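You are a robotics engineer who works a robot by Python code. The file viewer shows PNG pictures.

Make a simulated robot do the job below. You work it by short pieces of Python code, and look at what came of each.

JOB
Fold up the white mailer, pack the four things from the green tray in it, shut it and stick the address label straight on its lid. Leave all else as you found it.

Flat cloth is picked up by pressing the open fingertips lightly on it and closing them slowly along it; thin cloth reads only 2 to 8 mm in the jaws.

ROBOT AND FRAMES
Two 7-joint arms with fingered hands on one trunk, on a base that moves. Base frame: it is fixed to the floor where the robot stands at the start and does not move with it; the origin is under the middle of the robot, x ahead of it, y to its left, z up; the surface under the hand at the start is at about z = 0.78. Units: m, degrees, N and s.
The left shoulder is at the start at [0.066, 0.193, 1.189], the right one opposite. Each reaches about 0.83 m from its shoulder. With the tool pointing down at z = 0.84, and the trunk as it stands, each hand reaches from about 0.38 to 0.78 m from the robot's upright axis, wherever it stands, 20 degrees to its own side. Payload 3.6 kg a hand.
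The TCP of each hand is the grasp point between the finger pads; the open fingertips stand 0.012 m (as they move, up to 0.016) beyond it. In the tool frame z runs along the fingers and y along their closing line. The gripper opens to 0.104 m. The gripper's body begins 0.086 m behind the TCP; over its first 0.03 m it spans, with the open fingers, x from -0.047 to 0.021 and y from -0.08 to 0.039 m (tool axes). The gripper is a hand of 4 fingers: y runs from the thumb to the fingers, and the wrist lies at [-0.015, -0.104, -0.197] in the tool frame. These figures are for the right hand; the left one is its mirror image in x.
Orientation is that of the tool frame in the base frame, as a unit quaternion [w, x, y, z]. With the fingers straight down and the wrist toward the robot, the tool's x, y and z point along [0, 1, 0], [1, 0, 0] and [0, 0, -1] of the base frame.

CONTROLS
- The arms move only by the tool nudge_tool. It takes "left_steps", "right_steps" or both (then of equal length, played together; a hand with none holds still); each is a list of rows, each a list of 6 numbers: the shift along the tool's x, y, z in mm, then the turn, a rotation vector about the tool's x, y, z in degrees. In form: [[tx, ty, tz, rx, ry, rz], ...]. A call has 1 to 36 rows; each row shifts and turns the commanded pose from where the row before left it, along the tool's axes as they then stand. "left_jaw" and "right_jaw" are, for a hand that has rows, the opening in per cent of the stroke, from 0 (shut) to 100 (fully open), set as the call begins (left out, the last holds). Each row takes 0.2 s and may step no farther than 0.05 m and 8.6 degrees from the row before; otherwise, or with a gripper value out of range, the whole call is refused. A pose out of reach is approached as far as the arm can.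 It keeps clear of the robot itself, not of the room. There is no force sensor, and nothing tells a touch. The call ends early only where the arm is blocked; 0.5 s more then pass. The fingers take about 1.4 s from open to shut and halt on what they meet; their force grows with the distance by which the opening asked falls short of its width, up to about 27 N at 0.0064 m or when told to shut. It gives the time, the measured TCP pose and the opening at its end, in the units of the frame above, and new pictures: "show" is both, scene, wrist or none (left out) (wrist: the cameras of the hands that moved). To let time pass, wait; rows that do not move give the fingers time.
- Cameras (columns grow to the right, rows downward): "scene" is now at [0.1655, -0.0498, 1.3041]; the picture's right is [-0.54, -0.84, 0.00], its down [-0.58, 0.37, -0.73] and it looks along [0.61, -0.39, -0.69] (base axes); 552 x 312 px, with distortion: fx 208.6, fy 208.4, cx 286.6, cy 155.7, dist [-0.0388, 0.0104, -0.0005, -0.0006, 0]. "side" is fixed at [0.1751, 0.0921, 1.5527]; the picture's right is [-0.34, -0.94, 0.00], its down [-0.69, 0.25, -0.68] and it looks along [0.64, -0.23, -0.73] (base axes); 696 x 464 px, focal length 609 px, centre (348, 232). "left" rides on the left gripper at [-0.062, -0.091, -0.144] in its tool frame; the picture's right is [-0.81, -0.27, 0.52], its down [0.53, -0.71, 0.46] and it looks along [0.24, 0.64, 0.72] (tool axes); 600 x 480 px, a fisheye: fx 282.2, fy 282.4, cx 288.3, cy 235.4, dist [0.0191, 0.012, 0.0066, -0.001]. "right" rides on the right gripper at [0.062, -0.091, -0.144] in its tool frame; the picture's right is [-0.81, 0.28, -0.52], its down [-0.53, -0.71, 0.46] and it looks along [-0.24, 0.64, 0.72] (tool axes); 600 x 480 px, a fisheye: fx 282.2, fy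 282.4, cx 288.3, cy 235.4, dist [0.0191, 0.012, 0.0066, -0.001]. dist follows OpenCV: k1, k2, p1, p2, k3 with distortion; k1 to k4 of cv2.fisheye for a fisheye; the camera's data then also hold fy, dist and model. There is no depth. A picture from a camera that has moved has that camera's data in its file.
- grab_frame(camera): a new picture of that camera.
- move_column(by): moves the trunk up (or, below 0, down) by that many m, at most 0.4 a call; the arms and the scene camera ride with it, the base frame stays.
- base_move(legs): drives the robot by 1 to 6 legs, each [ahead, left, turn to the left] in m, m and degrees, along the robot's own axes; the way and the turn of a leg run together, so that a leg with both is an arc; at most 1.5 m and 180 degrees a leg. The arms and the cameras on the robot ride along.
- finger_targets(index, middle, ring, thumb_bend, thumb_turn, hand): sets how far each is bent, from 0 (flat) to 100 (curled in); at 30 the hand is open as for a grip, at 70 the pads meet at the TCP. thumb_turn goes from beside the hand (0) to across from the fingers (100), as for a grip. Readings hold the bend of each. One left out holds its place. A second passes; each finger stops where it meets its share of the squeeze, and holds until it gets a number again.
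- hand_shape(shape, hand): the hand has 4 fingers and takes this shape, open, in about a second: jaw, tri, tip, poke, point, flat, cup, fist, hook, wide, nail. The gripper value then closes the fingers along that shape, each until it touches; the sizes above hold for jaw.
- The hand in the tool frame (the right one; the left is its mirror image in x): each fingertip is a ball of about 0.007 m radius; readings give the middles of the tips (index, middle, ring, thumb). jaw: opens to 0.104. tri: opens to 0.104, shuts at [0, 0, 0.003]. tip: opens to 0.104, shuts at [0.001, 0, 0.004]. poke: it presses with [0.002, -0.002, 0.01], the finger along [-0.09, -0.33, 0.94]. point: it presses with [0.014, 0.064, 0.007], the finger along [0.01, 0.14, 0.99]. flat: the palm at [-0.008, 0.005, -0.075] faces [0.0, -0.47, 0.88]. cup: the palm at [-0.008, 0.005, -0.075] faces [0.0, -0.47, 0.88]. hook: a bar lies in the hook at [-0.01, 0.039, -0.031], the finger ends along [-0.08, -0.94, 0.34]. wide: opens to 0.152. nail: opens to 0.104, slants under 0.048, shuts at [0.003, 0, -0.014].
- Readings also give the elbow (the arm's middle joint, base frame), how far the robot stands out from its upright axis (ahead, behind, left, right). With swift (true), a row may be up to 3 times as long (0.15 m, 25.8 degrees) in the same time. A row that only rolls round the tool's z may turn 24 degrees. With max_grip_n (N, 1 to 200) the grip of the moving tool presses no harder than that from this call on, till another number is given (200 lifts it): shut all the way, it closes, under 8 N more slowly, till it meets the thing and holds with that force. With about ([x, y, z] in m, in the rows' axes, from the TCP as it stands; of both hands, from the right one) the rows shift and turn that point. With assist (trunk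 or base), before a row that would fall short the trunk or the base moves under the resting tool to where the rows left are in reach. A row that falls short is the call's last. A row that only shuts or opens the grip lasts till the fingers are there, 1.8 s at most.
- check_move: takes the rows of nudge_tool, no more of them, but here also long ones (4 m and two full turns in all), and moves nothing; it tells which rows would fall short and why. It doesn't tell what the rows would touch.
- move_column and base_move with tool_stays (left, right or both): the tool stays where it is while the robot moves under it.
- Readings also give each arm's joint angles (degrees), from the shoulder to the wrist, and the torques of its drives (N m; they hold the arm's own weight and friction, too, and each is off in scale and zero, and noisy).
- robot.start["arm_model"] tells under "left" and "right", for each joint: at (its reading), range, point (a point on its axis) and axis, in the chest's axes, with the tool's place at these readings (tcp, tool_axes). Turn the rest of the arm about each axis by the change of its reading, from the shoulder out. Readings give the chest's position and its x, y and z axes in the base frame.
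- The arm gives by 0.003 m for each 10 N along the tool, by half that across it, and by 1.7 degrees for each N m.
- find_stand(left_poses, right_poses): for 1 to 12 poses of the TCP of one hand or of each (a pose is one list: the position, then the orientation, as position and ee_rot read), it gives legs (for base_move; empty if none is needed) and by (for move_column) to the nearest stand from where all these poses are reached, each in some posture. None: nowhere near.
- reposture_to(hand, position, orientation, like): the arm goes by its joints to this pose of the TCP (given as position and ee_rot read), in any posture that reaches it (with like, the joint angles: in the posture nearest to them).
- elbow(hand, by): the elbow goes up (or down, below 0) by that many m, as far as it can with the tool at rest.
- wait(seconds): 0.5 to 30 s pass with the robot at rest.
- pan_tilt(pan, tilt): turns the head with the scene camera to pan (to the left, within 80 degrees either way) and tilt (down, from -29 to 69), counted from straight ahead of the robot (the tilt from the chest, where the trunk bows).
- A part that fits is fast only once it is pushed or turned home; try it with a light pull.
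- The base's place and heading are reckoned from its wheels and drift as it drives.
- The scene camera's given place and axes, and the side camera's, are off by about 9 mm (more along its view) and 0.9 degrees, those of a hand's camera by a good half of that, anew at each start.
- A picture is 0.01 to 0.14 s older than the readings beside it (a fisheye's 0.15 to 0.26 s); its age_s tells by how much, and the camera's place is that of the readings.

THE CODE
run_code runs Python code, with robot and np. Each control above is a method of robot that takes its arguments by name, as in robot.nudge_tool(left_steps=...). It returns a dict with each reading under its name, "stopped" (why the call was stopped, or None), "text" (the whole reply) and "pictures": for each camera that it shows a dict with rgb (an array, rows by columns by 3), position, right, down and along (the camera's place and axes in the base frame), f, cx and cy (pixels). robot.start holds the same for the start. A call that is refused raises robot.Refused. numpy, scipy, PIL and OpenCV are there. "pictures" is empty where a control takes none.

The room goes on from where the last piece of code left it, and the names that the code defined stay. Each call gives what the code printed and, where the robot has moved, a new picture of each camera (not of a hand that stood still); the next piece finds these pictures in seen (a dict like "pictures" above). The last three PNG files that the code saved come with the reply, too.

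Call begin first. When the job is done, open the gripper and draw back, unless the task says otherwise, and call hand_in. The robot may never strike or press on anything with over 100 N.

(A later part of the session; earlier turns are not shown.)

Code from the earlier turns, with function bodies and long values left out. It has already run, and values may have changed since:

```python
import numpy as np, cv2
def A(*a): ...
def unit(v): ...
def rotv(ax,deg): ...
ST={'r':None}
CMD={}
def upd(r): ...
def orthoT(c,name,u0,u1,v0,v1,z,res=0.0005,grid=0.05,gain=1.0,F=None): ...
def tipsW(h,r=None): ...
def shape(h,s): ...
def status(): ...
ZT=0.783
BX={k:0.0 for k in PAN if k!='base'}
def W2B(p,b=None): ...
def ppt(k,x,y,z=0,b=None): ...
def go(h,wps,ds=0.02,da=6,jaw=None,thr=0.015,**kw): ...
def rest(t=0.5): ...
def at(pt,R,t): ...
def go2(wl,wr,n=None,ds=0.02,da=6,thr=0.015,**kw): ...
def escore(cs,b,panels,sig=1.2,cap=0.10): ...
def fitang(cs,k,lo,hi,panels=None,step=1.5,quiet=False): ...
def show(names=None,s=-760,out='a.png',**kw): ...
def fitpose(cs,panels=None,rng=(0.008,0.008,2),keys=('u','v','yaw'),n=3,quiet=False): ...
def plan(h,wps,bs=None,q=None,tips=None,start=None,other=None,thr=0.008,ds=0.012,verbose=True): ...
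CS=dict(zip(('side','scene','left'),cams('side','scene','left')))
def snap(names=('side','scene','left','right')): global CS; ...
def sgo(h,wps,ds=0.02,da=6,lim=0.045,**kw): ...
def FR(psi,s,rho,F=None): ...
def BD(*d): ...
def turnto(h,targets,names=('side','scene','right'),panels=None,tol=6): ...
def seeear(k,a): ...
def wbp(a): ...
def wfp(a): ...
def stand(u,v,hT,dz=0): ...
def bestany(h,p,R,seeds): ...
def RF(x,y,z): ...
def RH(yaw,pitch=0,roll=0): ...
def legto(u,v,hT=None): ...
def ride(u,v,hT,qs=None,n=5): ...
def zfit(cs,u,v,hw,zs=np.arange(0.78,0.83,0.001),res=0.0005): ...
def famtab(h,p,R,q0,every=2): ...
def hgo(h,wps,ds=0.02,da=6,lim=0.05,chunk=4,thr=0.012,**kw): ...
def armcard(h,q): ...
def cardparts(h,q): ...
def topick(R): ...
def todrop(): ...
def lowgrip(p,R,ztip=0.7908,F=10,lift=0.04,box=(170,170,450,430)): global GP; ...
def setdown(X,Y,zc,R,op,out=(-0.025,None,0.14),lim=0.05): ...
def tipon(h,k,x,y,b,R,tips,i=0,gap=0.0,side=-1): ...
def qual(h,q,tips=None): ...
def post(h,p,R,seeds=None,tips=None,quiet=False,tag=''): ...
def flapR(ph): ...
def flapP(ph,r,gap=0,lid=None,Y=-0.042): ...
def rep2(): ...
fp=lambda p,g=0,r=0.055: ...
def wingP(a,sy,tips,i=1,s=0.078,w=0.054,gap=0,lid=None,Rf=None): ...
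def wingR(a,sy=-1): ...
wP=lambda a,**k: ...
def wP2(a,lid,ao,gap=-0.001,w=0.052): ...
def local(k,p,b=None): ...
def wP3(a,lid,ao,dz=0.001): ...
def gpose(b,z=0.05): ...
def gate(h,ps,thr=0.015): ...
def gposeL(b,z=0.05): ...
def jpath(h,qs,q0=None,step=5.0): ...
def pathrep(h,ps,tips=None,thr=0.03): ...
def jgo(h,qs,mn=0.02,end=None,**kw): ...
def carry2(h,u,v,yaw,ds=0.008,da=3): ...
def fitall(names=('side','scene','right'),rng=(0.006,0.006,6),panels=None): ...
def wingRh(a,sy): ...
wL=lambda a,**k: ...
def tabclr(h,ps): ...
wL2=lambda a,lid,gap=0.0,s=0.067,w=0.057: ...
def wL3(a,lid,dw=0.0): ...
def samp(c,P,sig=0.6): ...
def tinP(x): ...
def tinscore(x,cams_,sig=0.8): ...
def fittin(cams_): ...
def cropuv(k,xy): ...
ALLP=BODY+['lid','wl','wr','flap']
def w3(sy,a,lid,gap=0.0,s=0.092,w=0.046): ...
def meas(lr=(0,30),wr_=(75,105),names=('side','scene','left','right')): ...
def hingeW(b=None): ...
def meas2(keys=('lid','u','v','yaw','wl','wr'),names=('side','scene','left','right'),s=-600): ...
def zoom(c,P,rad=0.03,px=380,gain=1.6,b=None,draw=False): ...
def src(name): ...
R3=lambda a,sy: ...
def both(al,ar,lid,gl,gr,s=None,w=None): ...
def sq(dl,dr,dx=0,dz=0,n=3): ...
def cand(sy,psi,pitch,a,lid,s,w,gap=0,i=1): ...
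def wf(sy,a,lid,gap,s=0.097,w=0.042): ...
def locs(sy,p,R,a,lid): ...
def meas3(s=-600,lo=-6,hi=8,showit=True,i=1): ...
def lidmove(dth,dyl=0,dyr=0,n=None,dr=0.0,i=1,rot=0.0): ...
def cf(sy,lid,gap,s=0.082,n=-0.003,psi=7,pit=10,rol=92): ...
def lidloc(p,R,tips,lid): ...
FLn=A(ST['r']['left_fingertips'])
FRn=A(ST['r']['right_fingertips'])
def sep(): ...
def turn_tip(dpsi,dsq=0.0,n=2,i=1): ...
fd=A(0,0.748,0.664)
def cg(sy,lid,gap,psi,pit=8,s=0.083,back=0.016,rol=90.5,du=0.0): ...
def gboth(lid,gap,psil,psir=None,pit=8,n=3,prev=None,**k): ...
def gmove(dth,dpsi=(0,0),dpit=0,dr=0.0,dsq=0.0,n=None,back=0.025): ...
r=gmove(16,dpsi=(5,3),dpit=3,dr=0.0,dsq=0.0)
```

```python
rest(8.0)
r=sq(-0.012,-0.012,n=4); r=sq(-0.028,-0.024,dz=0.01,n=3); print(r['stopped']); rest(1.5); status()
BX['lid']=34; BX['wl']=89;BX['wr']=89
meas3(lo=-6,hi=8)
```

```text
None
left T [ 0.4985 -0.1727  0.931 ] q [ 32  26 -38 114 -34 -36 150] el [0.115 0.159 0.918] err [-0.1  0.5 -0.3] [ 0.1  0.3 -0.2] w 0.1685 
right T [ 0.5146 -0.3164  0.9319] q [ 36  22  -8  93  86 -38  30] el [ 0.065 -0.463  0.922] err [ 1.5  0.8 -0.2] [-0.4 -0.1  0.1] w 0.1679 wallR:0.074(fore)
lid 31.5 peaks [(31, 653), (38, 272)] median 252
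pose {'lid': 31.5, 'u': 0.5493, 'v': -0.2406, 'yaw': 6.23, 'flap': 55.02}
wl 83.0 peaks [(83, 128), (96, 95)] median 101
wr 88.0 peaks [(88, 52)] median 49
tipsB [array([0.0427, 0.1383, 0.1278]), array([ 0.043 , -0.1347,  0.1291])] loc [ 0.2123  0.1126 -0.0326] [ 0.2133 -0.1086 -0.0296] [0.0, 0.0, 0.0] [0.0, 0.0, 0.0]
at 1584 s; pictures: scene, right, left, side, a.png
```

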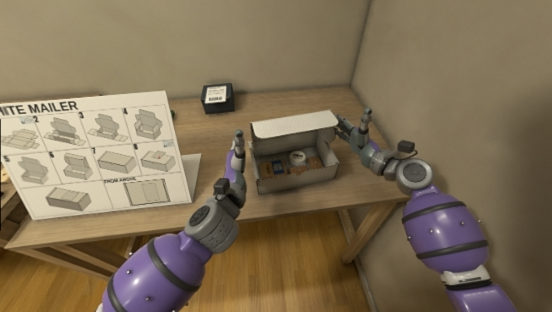

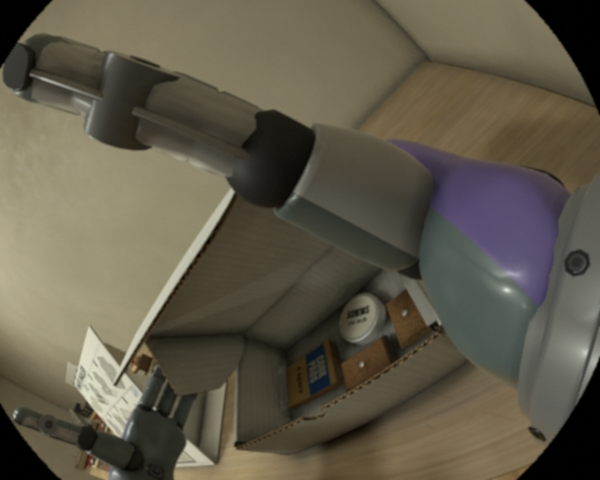

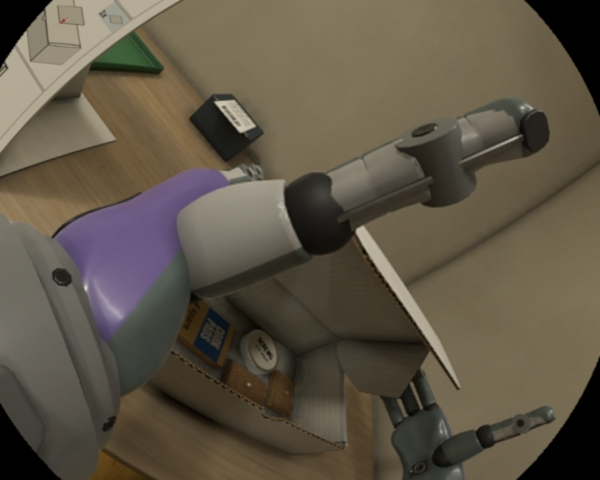

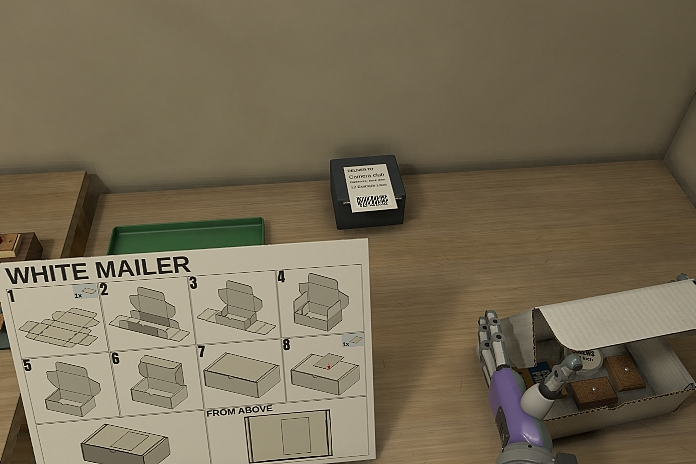

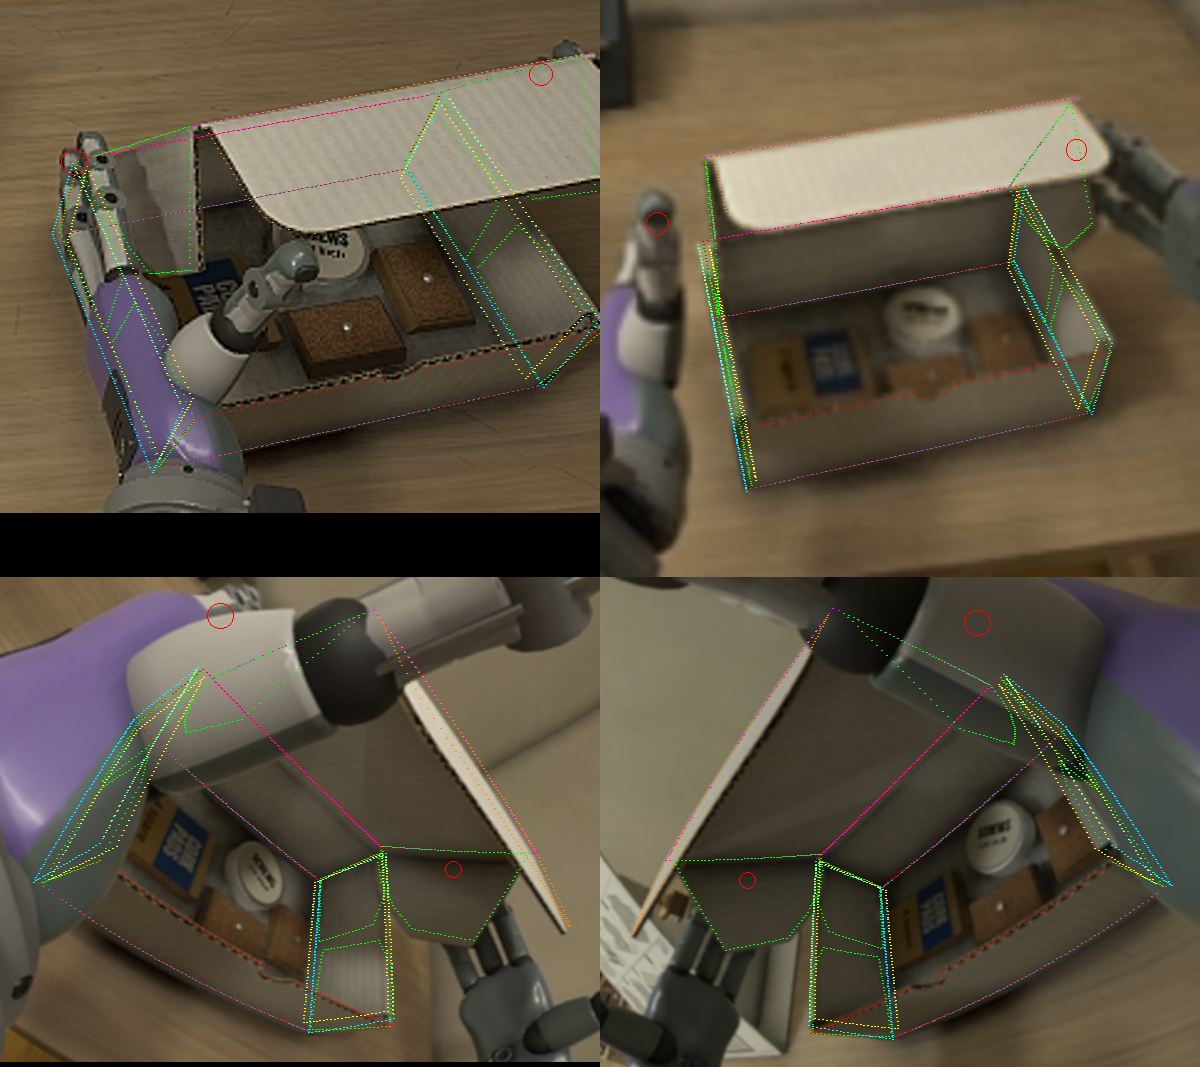

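```python
BX['wl']=88;BX['wr']=88
c=CS['side']
im=orthoT(CS['side'],'o1.png',0.44,0.66,-0.40,-0.09,ZT+0.018,res=0.0004,grid=0.02,gain=1.6)
def flapP(th,ph,r=0.048,Y=-0.035,pit=3,gap=0.0,psi=0,rol=0):
    return tipon(None,'flap',0.295+r,Y,{'lid':th,'flap':ph},FR(psi,pit,rol),FRf,1,gap=gap)
def lidP(th,s=0.085,Y=0.045,pit=45,psi=-35,rol=0,gap=0.0):
    return tipon(None,'lid',0.15+s,Y,{'lid':th},FR(psi,pit,rol),FLf,1,gap=gap)
FRf=FRn.copy(); FRf[3]=[0.0411,0.0563,-0.0466]; FLf=FLn.copy(); FLf[3]=[-0.0408,0.0563,-0.0474]
pr,Rr0=CMD['right']; pl,Rl0=CMD['left']
wr=[(pr+BD(-0.04,0,0.06),FR(10,15,89)),(pr+BD(-0.09,0.03,0.11),FR(5,15,45)),flapP(31.5,55,gap=0.035,pit=14),flapP(31.5,55,pit=14),flapP(45,65,pit=10),flapP(56,68,pit=5),flapP(56,102,pit=3),flapP(66,102,r=0.036,pit=3)]
bs=[{},{},{},{},{'lid':45,'flap':65},{'lid':56,'flap':68},{'flap':102},{'lid':66}]
qr=plan('right',wr,bs=bs,tips=FRf,other=False)
wl=[(pl+BD(-0.03,0.01,0.06),FR(-20,20,-80)),(pl+BD(-0.03,0.01,0.13),FR(-30,35,-40)),lidP(56,gap=0.1),lidP(56),lidP(66),lidP(90)]
ql=plan('left',wl,bs=[{},{},{'lid':56},{},{'lid':66,'flap':100},{'lid':90,'flap':90}],tips=FLf,other=False)
```

```text
0 q [ 30  27  -4 117  57 -46  69]    | 
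1 q [ 39  37 -12 140  35 -67  65]  wallR:0.023(upper)  | 
2 q [ 47  36 -39 138   2 -75  44]  wallR:0.022(upper)  | 
3 q [ 42  37 -41 135  -3 -68  46]  wallR:0.036(upper)  | index_tip/flap:-1 middle_tip/flap:0 ring_tip/flap:0 index/flap:2 middle/flap:3 ring/flap:5
4 q [ 29  39 -41 133 -17 -56  52]  wallR:0.033(upper)  | index_tip/flap:-1 middle_tip/flap:-1 ring_tip/flap:0 index/flap:3 middle/flap:3 ring/flap:5
5 q [ 20  37 -39 126 -33 -42  60]  wallR:0.036(upper)  | middle_tip/flap:-1 index_tip/flap:2 ring_tip/flap:3 middle/flap:6
6 q [ 20  32 -38 118 -39 -36  64]    | middle_tip/flap:-1 index_tip/flap:5 ring_tip/flap:6 middle/flap:8
7 q [ 19  31 -37 116 -43 -33  66]    | middle_tip/flap:0 index_tip/flap:8
0 q [ 47  39 -44 133  -1 -62 132]    | 
1 q [ 87  41 -52 125  49 -83  89]    | 
2 q [ 96  36 -66 104  55 -80  42]    | 
3 q [ 85  38 -72 114  42 -76  51]    | index_tip/lid:-7 index/lid:-3 thumb_tip/flap:-2 middle_tip/lid:0 middle/lid:4 thumb/flap:6 thumb_tip/lid:7 ring_tip/lid:7
4 q [ 84  38 -73 115  40 -76  53]    | index_tip/lid:-6 index/lid:-1 middle_tip/lid:0 middle/lid:4 thumb_tip/flap:4 ring_tip/lid:7 thumb_tip/lid:7
5 q [ 80  38 -75 115  35 -74  54]    | index_tip/lid:-2 middle_tip/lid:0 index/lid:5 ring_tip/lid:5 middle/lid:6
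at 1584 s; pictures: o1.png
```

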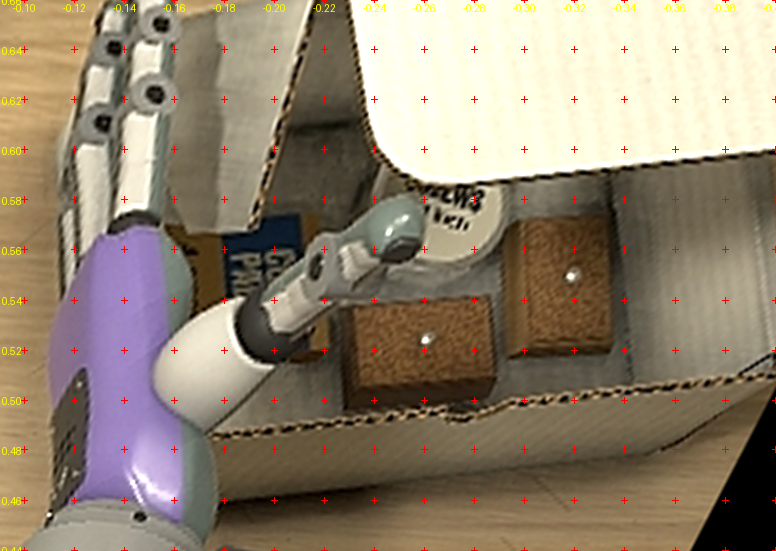

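```python
r=go2([(pl+BD(-0.02,0.012,0.06),FR(-20,20,-85))],[(pr+BD(-0.02,0,0.06),FR(10,15,89))],ds=0.015); print(r['stopped'])
shape('left','flat'); shape('right','flat'); rest()
FLf=A(ST['r']['left_fingertips']); FRf=A(ST['r']['right_fingertips']); print(FLf,FRf)
def flapP(th,ph,r=0.048,Y=-0.025,pit=3,gap=0.0,psi=-5,rol=0):
    return tipon(None,'flap',0.295+r,Y,{'lid':th,'flap':ph},FR(psi,pit,rol),FRf,1,gap=gap)
def lidP(th,s=0.085,Y=0.05,pit=48,psi=-35,rol=-15,gap=0.0):
    return tipon(None,'lid',0.15+s,Y,{'lid':th},FR(psi,pit,rol),FLf,1,gap=gap)
wr=[(pr+BD(-0.03,0.02,0.13),FR(3,15,60)),flapP(31.5,55,gap=0.05,pit=14,Y=-0.04,rol=20),flapP(31.5,55,gap=0.025,pit=14)]
qr=plan('right',wr,tips=FRf); status()
```

```text
None
[[-0.012   0.0957 -0.0251]
 [ 0.0108  0.1073 -0.0202]
 [ 0.0326  0.098  -0.0244]
 [-0.0413  0.0565 -0.0476]] [[ 0.0119  0.096  -0.0238]
 [-0.0112  0.106  -0.0191]
 [-0.0331  0.0975 -0.0247]
 [ 0.0402  0.056  -0.0477]]
0 q [ 46  29 -12 128  36 -66  72]    | 
1 q [ 47  28 -38 138  -1 -80  60]    | 
2 q [ 49  32 -47 136  -7 -81  50]    | 
left T [ 0.4751 -0.1643  0.9906] q [ 46  39 -43 131  -2 -59 136] el [0.18  0.205 0.968] err [-2.3 -0.9 -0.7] [ 0.  -0.  -0.1] w 0.096 
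right T [ 0.4933 -0.32    0.9929] q [ 34  25  -5 113  56 -46  66] el [ 0.055 -0.474  0.923] err [ 0.  -0.7  0.8] [ 0.1 -0.4  0.1] w 0.0961 wallR:0.076(fore)
at 1587 s; pictures: scene, right, left, side
```

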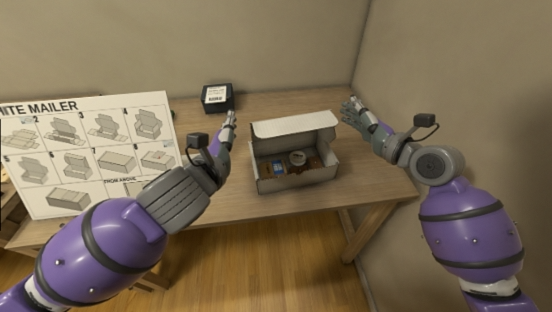

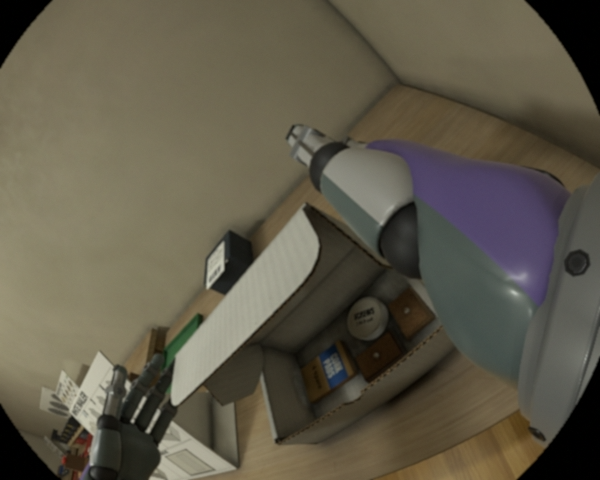

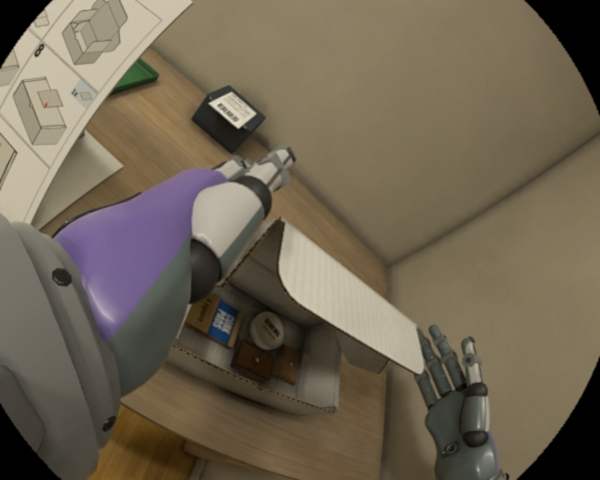

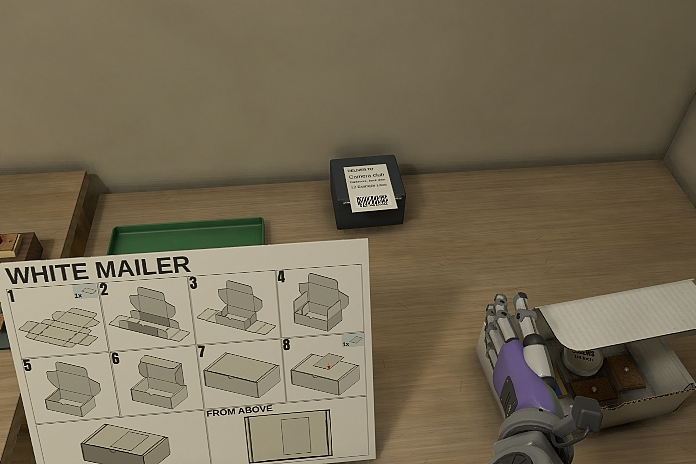

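```python
r=sgo('right',wr,ds=0.015); print(r['stopped']); rest(); status()
def meas4(keys=('lid','flap','u','v','yaw'),dl=(-9,9),df=(-12,12),names=('side','scene','right','left'),use=('side','scene','right'),s=-600,fit=True):
    snap(names); U=[CS[k] for k in use]
    best=max(((escore(U,{**BX,'lid':a,'flap':b},['lid','flap'],1.5),a,b) for a in np.arange(BX['lid']+dl[0],BX['lid']+dl[1]+.1,2) for b in np.arange(BX['flap']+df[0],BX['flap']+df[1]+.1,3)))
    BX['lid'],BX['flap']=float(best[1]),float(best[2])
    fitpose(U,[k for k in ALLP if k not in('wl','wr')],rng=None,keys=keys)
    print('Ltip lid',local('lid',tipsW('left')[1]),'Rtip flap',local('flap',tipsW('right')[1]),'flaptip',W2B(ppt('flap',0.366,0,-0.0027)).round(4),'rim',W2B(ppt('f',-0.1495,0,0)).round(4))
    show(s=s,pts=np.vstack([tipsW('left')[1:2],tipsW('right')[1:2]]))
meas4()
```

```text
None
left T [ 0.4751 -0.1643  0.9906] q [ 46  39 -43 131  -2 -59 136] el [0.18  0.205 0.968] err [-2.3 -0.9 -0.7] [ 0.  -0.  -0.1] w 0.096 
right T [ 0.4289 -0.2601  0.9574] q [ 49  31 -47 136  -7 -81  49] el [ 0.107 -0.499  0.952] err [1.9 0.3 0.2] [ 0.1 -0.1 -0.3] w 0.0961 wallR:0.060(upper)
pose {'lid': 32.5, 'flap': 48.38, 'u': 0.5493, 'v': -0.2413, 'yaw': 6.02}
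Ltip lid [ 0.2694  0.1451 -0.0073] Rtip flap [ 0.3425 -0.0249 -0.0322] flaptip [-0.0667 -0.      0.216 ] rim [-0.0823 -0.      0.0746]
at 1591 s; pictures: scene, right, side, a.png
```

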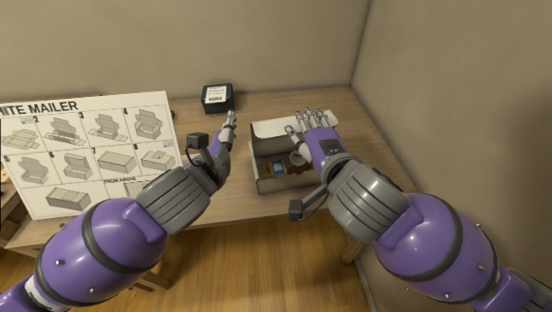

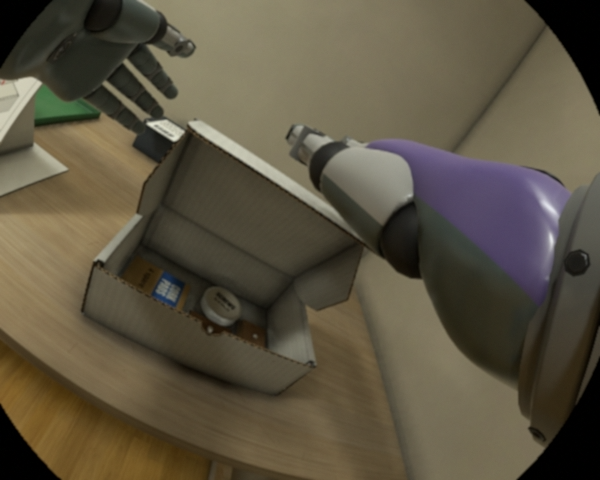

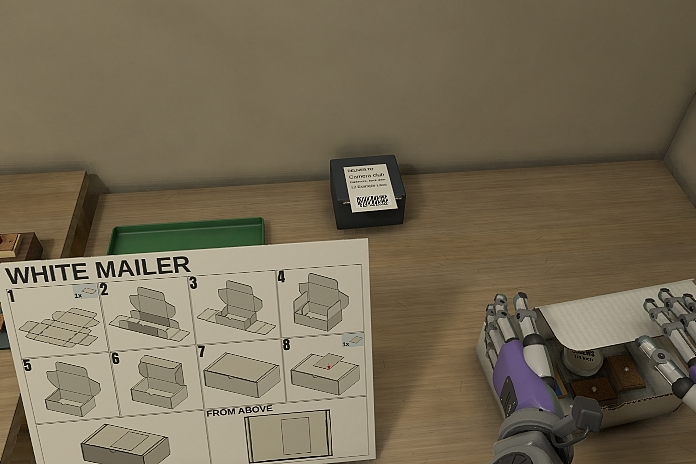

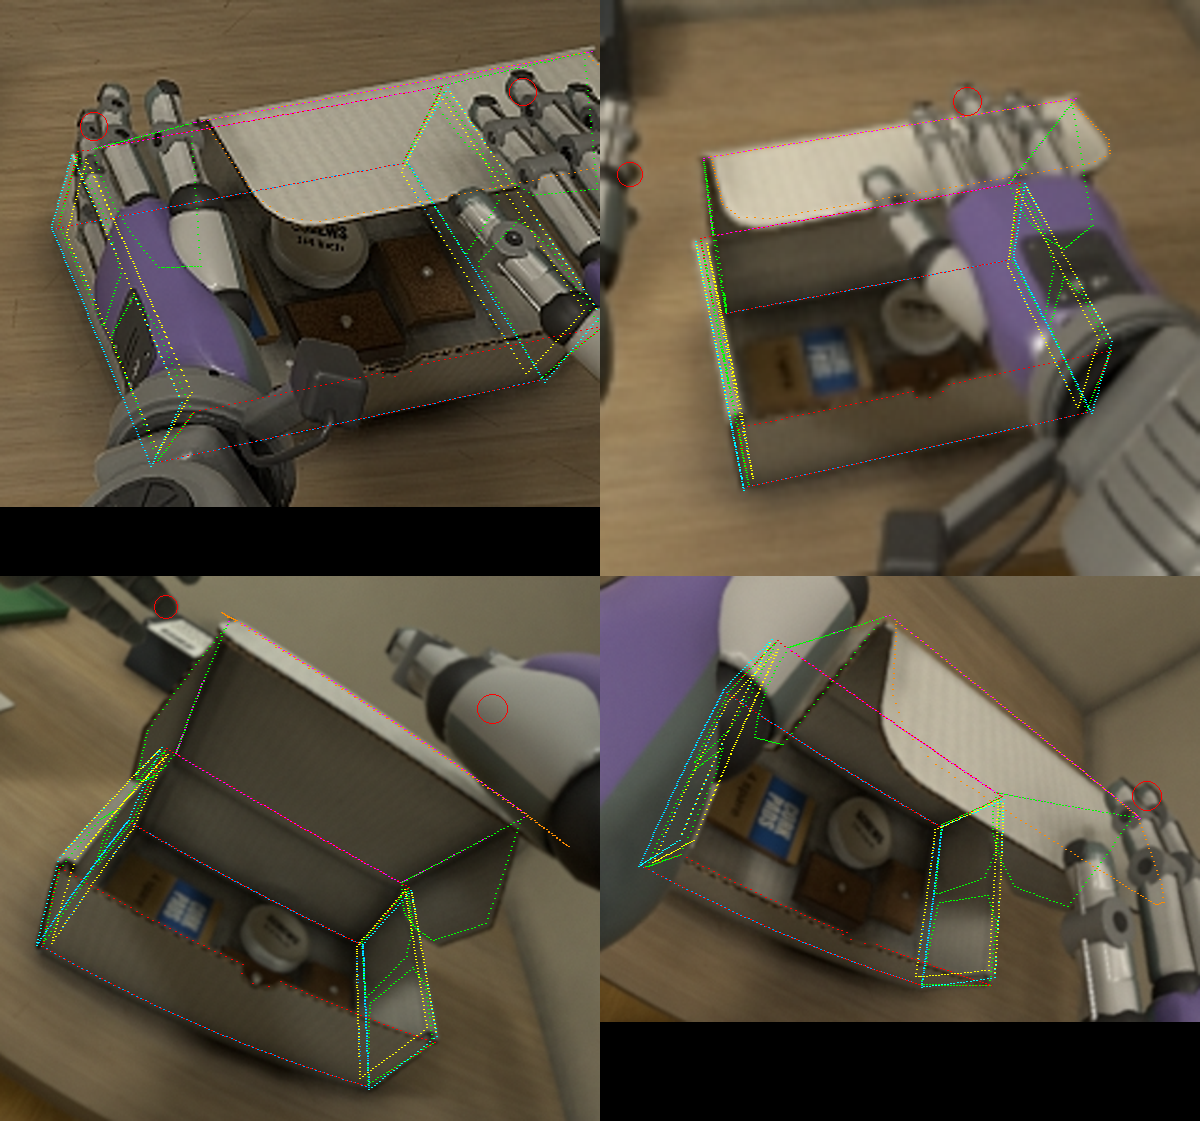

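```python
BX['lid']=31.5;BX['flap']=53
wr=[flapP(31.5,53,pit=14),flapP(38,60,pit=12),flapP(46,65,pit=9),flapP(55,68,pit=6)]
plan('right',wr,bs=[{},{'lid':38,'flap':60},{'lid':46,'flap':65},{'lid':55,'flap':68}],tips=FRf)
r=sgo('right',wr,ds=0.007); print(r['stopped']); rest(); status()
BX['lid']=55;BX['flap']=68; meas4()
```

```text
0 q [ 46  32 -48 135 -10 -77  51]    | index_tip/flap:-2 ring_tip/flap:0 middle_tip/flap:0 middle/flap:2 index/flap:3 ring/flap:3
1 q [ 40  34 -49 134 -18 -72  55]  wallR:0.050(upper)  | index_tip/flap:-1 middle_tip/flap:0 ring_tip/flap:0 middle/flap:3 index/flap:3 ring/flap:5
2 q [ 34  36 -51 132 -28 -64  60]  wallR:0.047(upper)  | middle_tip/flap:0 index_tip/flap:0 ring_tip/flap:2 middle/flap:4 index/flap:6
3 q [ 28  36 -51 127 -39 -57  68]  wallR:0.047(upper)  | middle_tip/flap:0 index_tip/flap:2 ring_tip/flap:4 middle/flap:5
None
left T [ 0.475  -0.1643  0.9906] q [ 46  39 -43 131  -2 -59 136] el [0.18  0.205 0.968] err [-2.4 -0.8 -0.7] [ 0.  -0.  -0.1] w 0.096 
right T [ 0.3914 -0.2648  0.8511] q [ 29  36 -52 127 -39 -57  68] el [ 0.01  -0.51   0.934] err [-0.2  0.5 -0.1] [ 0.1 -0.5  0. ] w 0.0961 wallR:0.049(upper)
pose {'lid': 55.76, 'flap': 63.16, 'u': 0.5493, 'v': -0.2457, 'yaw': 5.36}
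Ltip lid [ 0.2579  0.1498 -0.0531] Rtip flap [ 0.3413 -0.0204 -0.0077] flaptip [-0.105  -0.      0.1305] rim [-0.0823  0.      0.0746]
at 1596 s; pictures: scene, right, side, a.png
```

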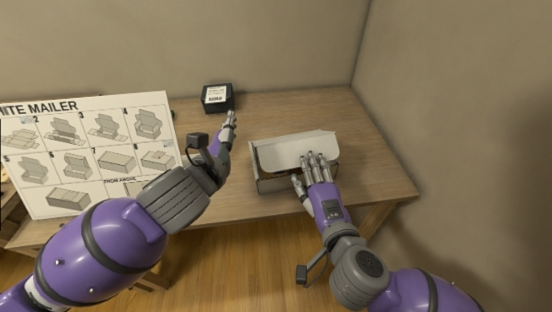

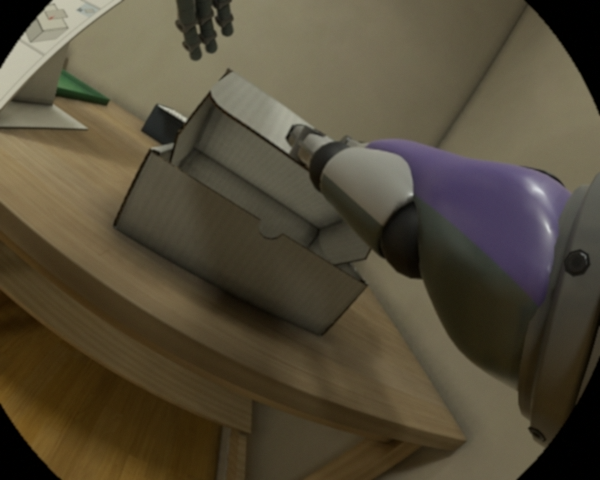

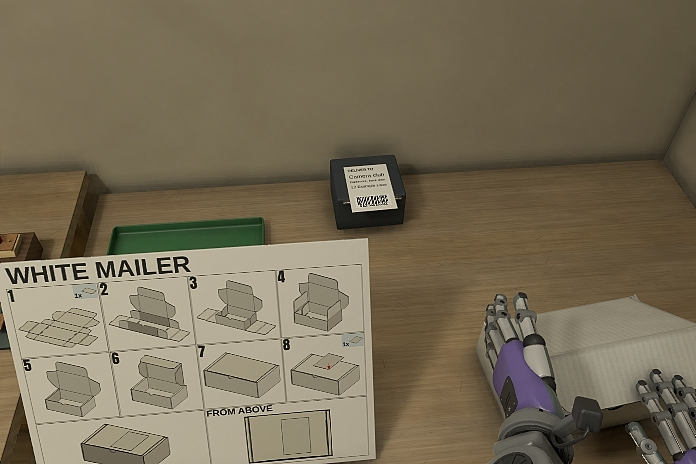

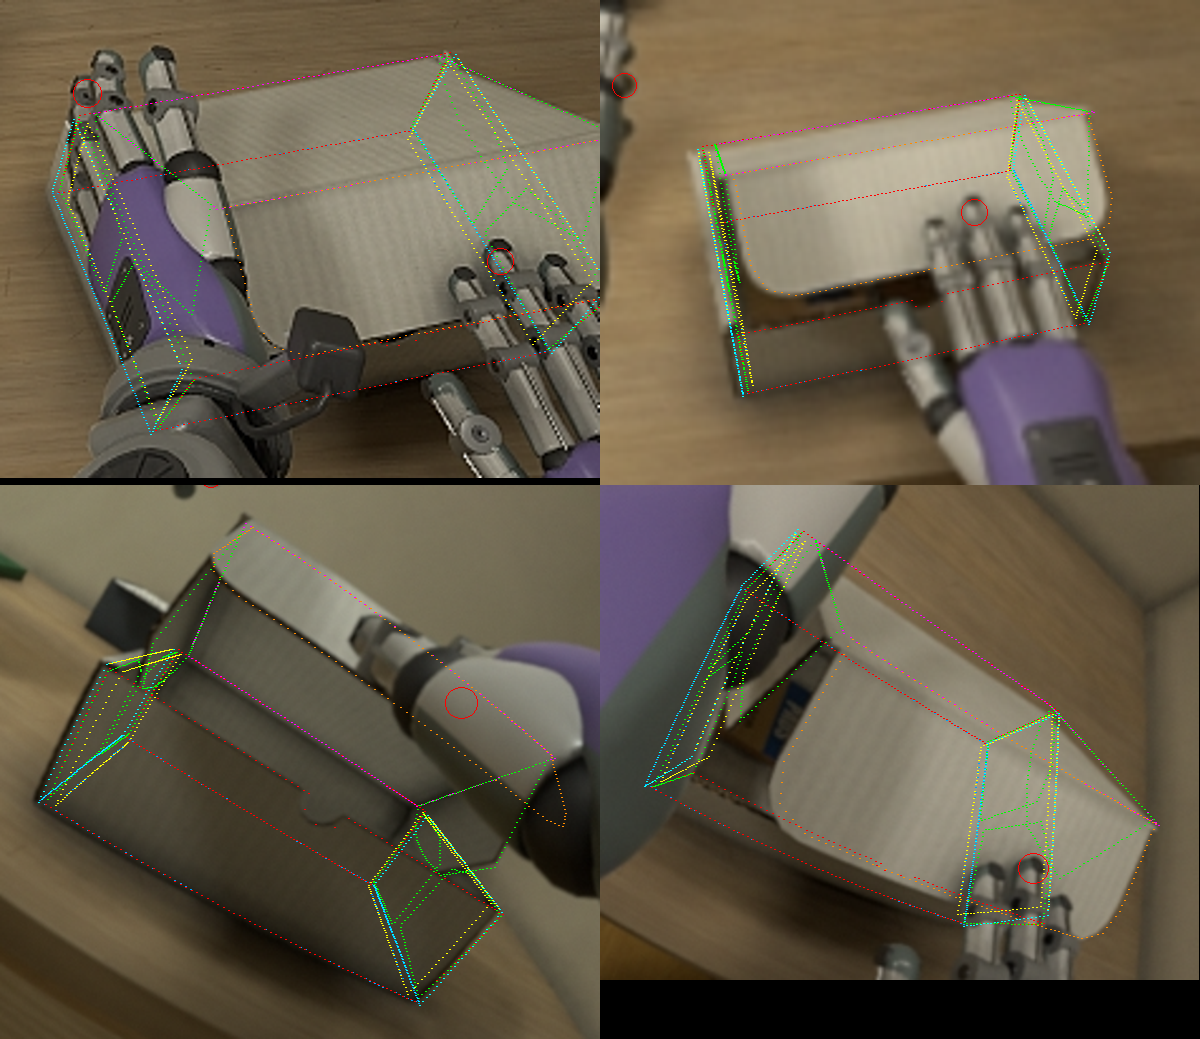

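```python
BX['v']=-0.2415;BX['yaw']=5.9;BX['lid']=55.5;BX['flap']=65
pl=CMD['left'][0]
wl=[(pl+BD(-0.01,0.0,0.03),FR(-28,35,-55)),lidP(55.5,gap=0.06,rol=-25),lidP(55.5,gap=0.012),lidP(55.5),lidP(66),lidP(90)]
ql=plan('left',wl,bs=[{},{},{},{},{'lid':66,'flap':100},{'lid':90,'flap':90}],tips=FLf)
p,R=lidP(55.5); print(lidloc(p,R,FLf,55.5)); p,R=lidP(90); print(lidloc(p,R,FLf,90))
```

```text
0 q [ 76  44 -51 128  40 -76 104]    | 
1 q [ 89  34 -63 107  54 -80  66]    | 
2 q [ 86  37 -68 112  49 -78  62]    | 
3 q [ 85  37 -69 113  47 -78  63]    | index_tip/lid:-3 middle_tip/lid:0 ring_tip/lid:2 middle/lid:2 index/lid:3 ring/lid:6 thumb_tip/flap:7
4 q [ 83  37 -70 114  45 -77  64]   other:37 | index_tip/lid:-1 middle_tip/lid:0 ring_tip/lid:2 middle/lid:3 index/lid:6 ring/lid:7
5 q [ 79  37 -72 115  40 -74  65]   other:23 | middle_tip/lid:0 ring_tip/lid:1 index_tip/lid:4 middle/lid:5
[[106.0, 35.0, -7.0], [85.0, 50.0, -10.0], [85.0, 74.0, -12.0], [159.0, 27.0, -8.0]]
[[104.0, 35.0, -19.0], [85.0, 50.0, -10.0], [84.0, 74.0, -11.0], [147.0, 27.0, -50.0]]
at 1596 s; pictures: none, as the robot has not moved
```

```python
def lidP(th,s=0.075,Y=0.05,pit=52,psi=-35,rol=-21,gap=0.0):
    return tipon(None,'lid',0.15+s,Y,{'lid':th},FR(psi,pit,rol),FLf,1,gap=gap)
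p,R=lidP(55.5); print(lidloc(p,R,FLf,55.5))
wl=[(pl+BD(-0.01,0.0,0.03),FR(-28,35,-55)),lidP(55.5,gap=0.06,rol=-25),lidP(55.5,gap=0.015)]
r=go('left',wl,ds=0.015); print(r['stopped']); rest(); status()
r=go('left',[lidP(55.5,gap=-0.001)],ds=0.005); rest(); status()
meas4(keys=('lid','flap','u','yaw'),dl=(-4,4),df=(-6,6))
```

```text
[[95.0, 34.0, -10.0], [75.0, 50.0, -10.0], [76.0, 74.0, -10.0], [148.0, 23.0, -16.0]]
None
left T [ 0.4648 -0.1763  0.9285] q [ 87  34 -66 107  54 -81  63] el [0.312 0.161 1.081] err [-1.3 -1.3  0.4] [ 0.   0.3 -0.2] w 0.096 
right T [ 0.3915 -0.2648  0.8506] q [ 29  36 -52 127 -39 -57  68] el [ 0.01  -0.51   0.934] err [-0.   0.5 -0.6] [-0.1 -0.2 -0.2] w 0.0961 wallR:0.049(upper)
left T [ 0.4545 -0.1757  0.9164] q [ 85  34 -67 109  52 -80  65] el [0.307 0.164 1.073] err [-2.2  0.3  1.2] [ 0.   0.3 -0.2] w 0.096 
right T [ 0.3914 -0.2648  0.8512] q [ 29  36 -52 127 -39 -57  68] el [ 0.01  -0.51   0.934] err [-0.1  0.4 -0. ] [ 0.  -0.4 -0.1] w 0.0961 wallR:0.049(upper)
pose {'lid': 54.3, 'flap': 65.56, 'u': 0.5486, 'yaw': 6.14}
Ltip lid [ 0.2267  0.05   -0.0069] Rtip flap [ 0.3456 -0.0241 -0.0057] flaptip [-0.1023  0.      0.1324] rim [-0.0823  0.      0.0746]
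at 1602 s; pictures: scene, left, side, a.png
```

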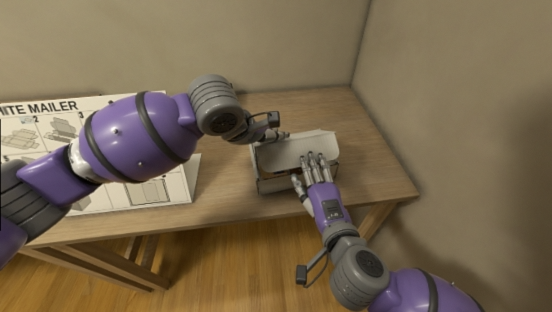

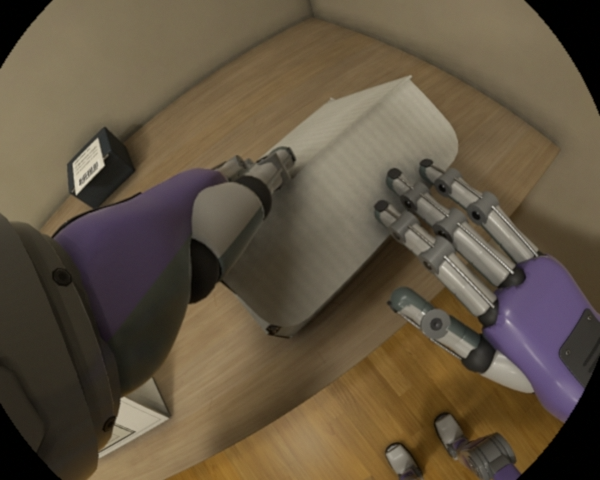

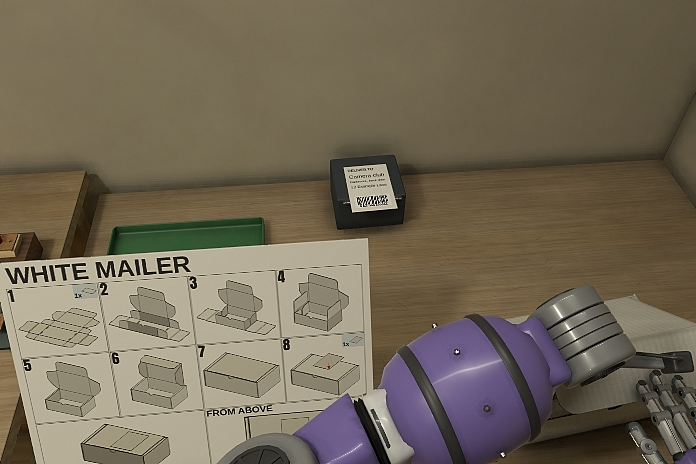

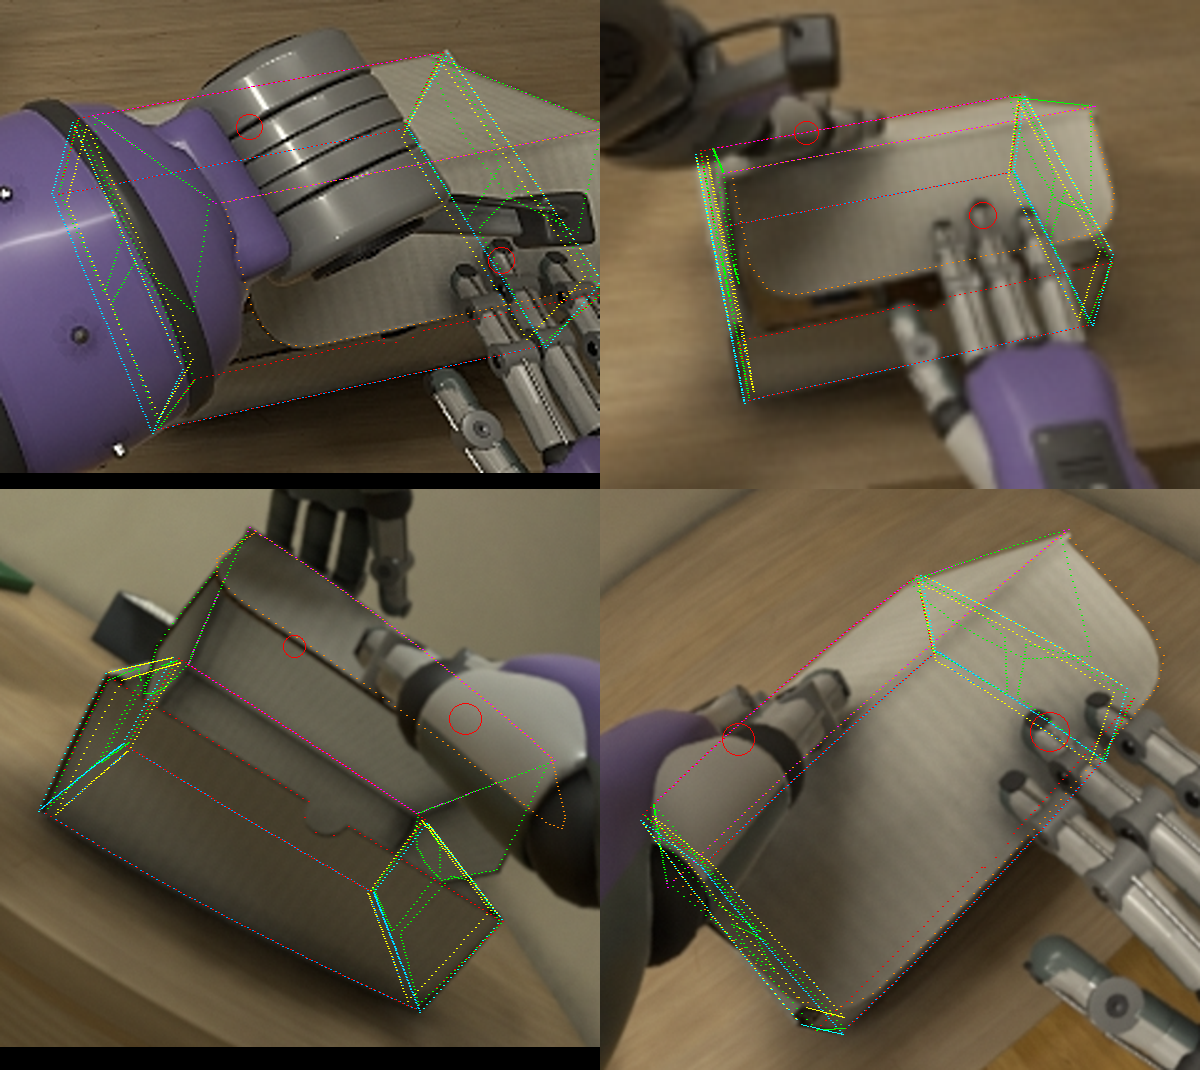

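```python
fitang([CS['side'],CS['scene'],CS['right'],CS['left']],'f',78,93,panels=['f'],step=1.0)
for k in ('side','scene','right','left'): fitang([CS[k]],'f',78,93,panels=['f'],step=1.0)
BX['f']=86
BX['lid']=55.5
wr=[flapP(55.5,ph,pit=pt) for ph,pt in ((75,5),(82,3),(90,1))]
r=sgo('right',wr,ds=0.005); print(r['stopped']); rest(); status()
BX['flap']=86; meas4(keys=('lid','flap','u','yaw'),dl=(-4,8),df=(-12,6),use=('side','scene','right','left'))
```

```text
f 85.7 peaks [(85, 302), (79, 281)] median 268
f 86.0 peaks [(85, 77), (78, 50)] median 55
f 84.3 peaks [(84, 64)] median 56
f 85.3 peaks [(86, 113), (80, 99)] median 104
f 79.0 peaks [(79, 84), (86, 51)] median 48
None
left T [ 0.4545 -0.1758  0.9165] q [ 85  34 -67 109  52 -80  65] el [0.307 0.164 1.073] err [-2.1  0.2  1.3] [ 0.   0.3 -0.2] w 0.096 
right T [ 0.4058 -0.2654  0.8284] q [ 27  34 -51 119 -51 -50  76] el [ 0.002 -0.495  0.927] err [-1.2 -0.7  0.8] [-0.2 -0.2 -0.1] w 0.0961 wallR:0.062(upper)
pose {'lid': 59.9, 'flap': 89.0, 'u': 0.5591, 'yaw': 7.04}
Ltip lid [ 0.2339  0.0508 -0.0093] Rtip flap [ 0.3382 -0.0232 -0.0231] flaptip [-0.0872 -0.      0.0937] rim [-0.0797  0.      0.0748]
at 1605 s; pictures: scene, right, side, a.png
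```

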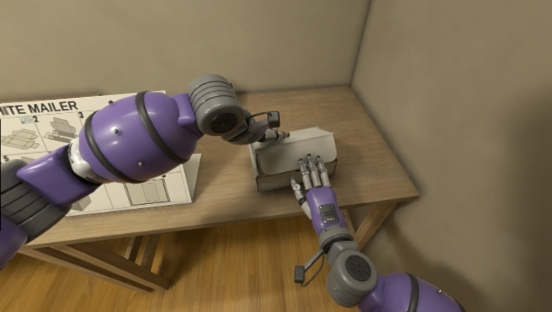

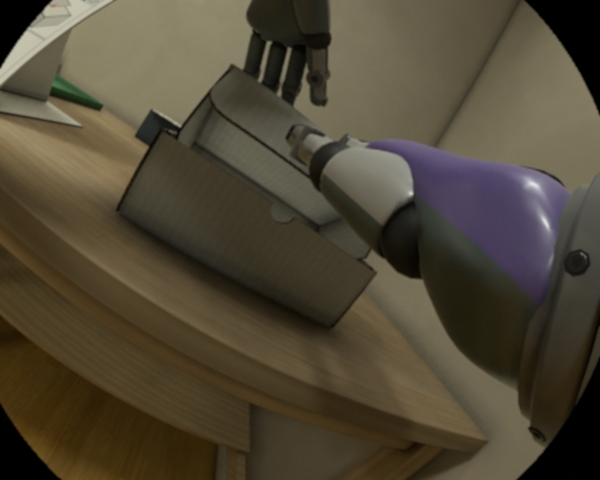

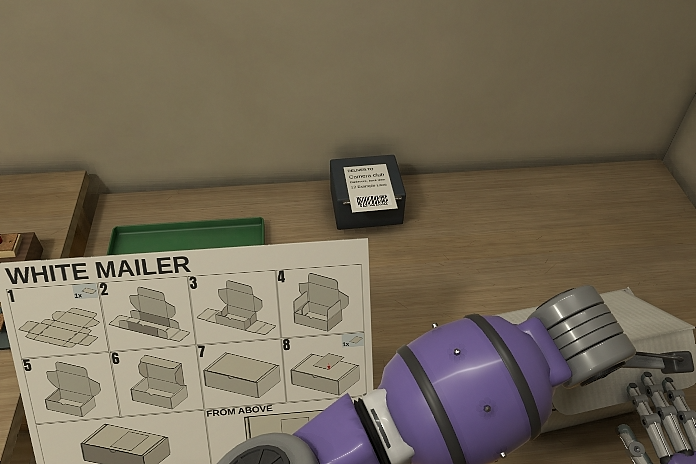

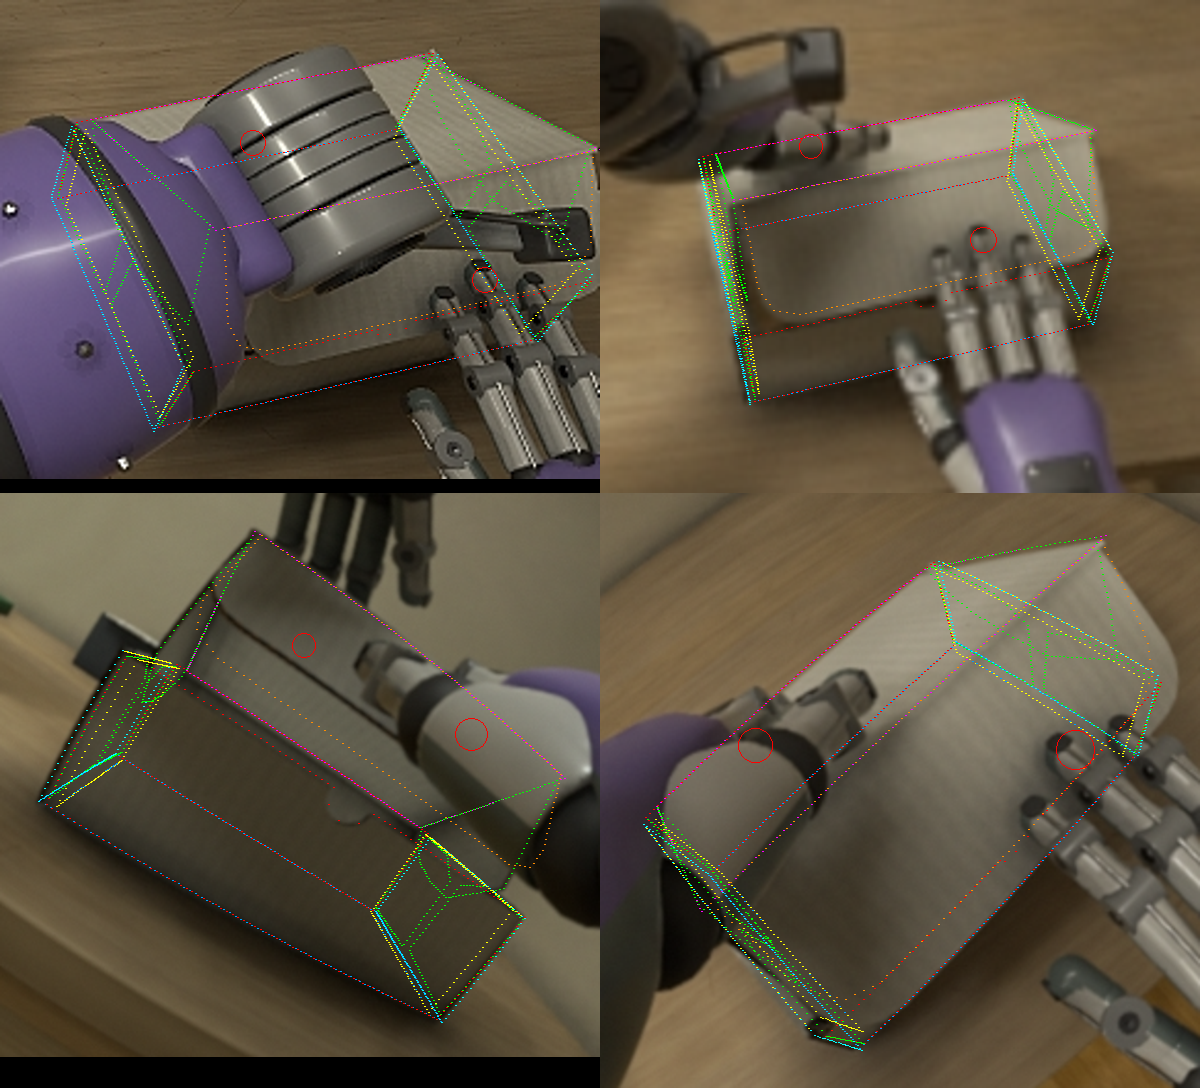

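```python
BX['flap']=72; fitang([CS['right'],CS['scene'],CS['left']],'flap',62,80,panels=['flap'],step=1.0)
fitpose([CS[k] for k in ('side','scene','right')],[k for k in ALLP if k not in('wl','wr')],rng=None,keys=('lid','flap','u','yaw'))
print(local('flap',tipsW('right')[1]))
def bookP(gap=0.0,pit=68,psi=-18,rol=-16,Y=0.005,back=0.03,dz=0.0):
    R=FR(psi,pit,rol); f=R@fd; y=BD(0,1,0); n=np.cross(f,y); n=unit(n if n@BD(1,0,0)>0 else -n)
    C=ppt('lid',0.15,Y,-0.002)+n*(0.0075+gap)+A(0,0,dz)
    return at(C,R,FLf[1]-back*fd)
for kw_ in (dict(),dict(pit=72,psi=-25,rol=-24),dict(pit=65,psi=-10,rol=-10)):
    p,R=bookP(**kw_); print(kw_,[(W2B(p+R@t)*1000).round(0).tolist() for t in FLf],lidloc(p,R,FLf,BX['lid'])[3])
    plan('left',[lidP(60,gap=0.03),bookP(gap=0.03,dz=0.05,**kw_),bookP(gap=0.02,**kw_),bookP(**kw_)],tips=FLf)
```

```text
flap 73.0 peaks [(73, 201)] median 175
pose {'lid': 59.9, 'flap': 73.0, 'u': 0.5599, 'yaw': 6.35}
[ 0.3432 -0.0242 -0.0106]
{} [[86.0, -20.0, 64.0], [95.0, 2.0, 52.0], [90.0, 24.0, 58.0], [60.0, -44.0, 105.0]] [29.0, -44.0, -16.0]
0 q [ 88  33 -65 104  55 -81  62]    | 
1 q [102   1 -67  42  61 -84  48]    | 
2 q [ 97   1 -69  42  59 -79  49]    | 
3 q [ 95   4 -69  51  58 -80  55]    | middle/b:-1 middle/lid:0 index_tip/b:0 index/b:1 ring/lid:1 ring/b:1 index/lid:2 ring_tip/b:4
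{'pit': 72, 'psi': -25, 'rol': -24} [[85.0, -20.0, 64.0], [93.0, 1.0, 51.0], [89.0, 24.0, 56.0], [63.0, -43.0, 107.0]] [28.0, -43.0, -20.0]
0 q [ 88  33 -65 104  55 -81  62]    | 
1 q [105  -4 -65  28  65 -84  42]    | 
2 q [ 99  -3 -67  30  63 -79  43]    | 
3 q [ 96   2 -68  43  62 -81  50]    | middle/b:-1 index_tip/b:-1 middle/lid:0 index/b:0 ring/lid:1 ring/b:1 index/lid:2 ring_tip/b:3
{'pit': 65, 'psi': -10, 'rol': -10} [[88.0, -19.0, 64.0], [97.0, 3.0, 53.0], [91.0, 25.0, 59.0], [61.0, -45.0, 102.0]] [28.0, -45.0, -14.0]
0 q [ 88  33 -65 104  55 -81  62]    | 
1 q [101   1 -68  46  56 -84  55]    | 
2 q [ 96   1 -70  46  54 -79  56]    | 
3 q [ 94   4 -71  54  53 -80  60]    | middle/b:-1 middle/lid:0 ring/lid:1 ring/b:1 index/b:2 index_tip/b:2 index/lid:3 ring_tip/b:5
at 1605 s; pictures: none, as the robot has not moved
```

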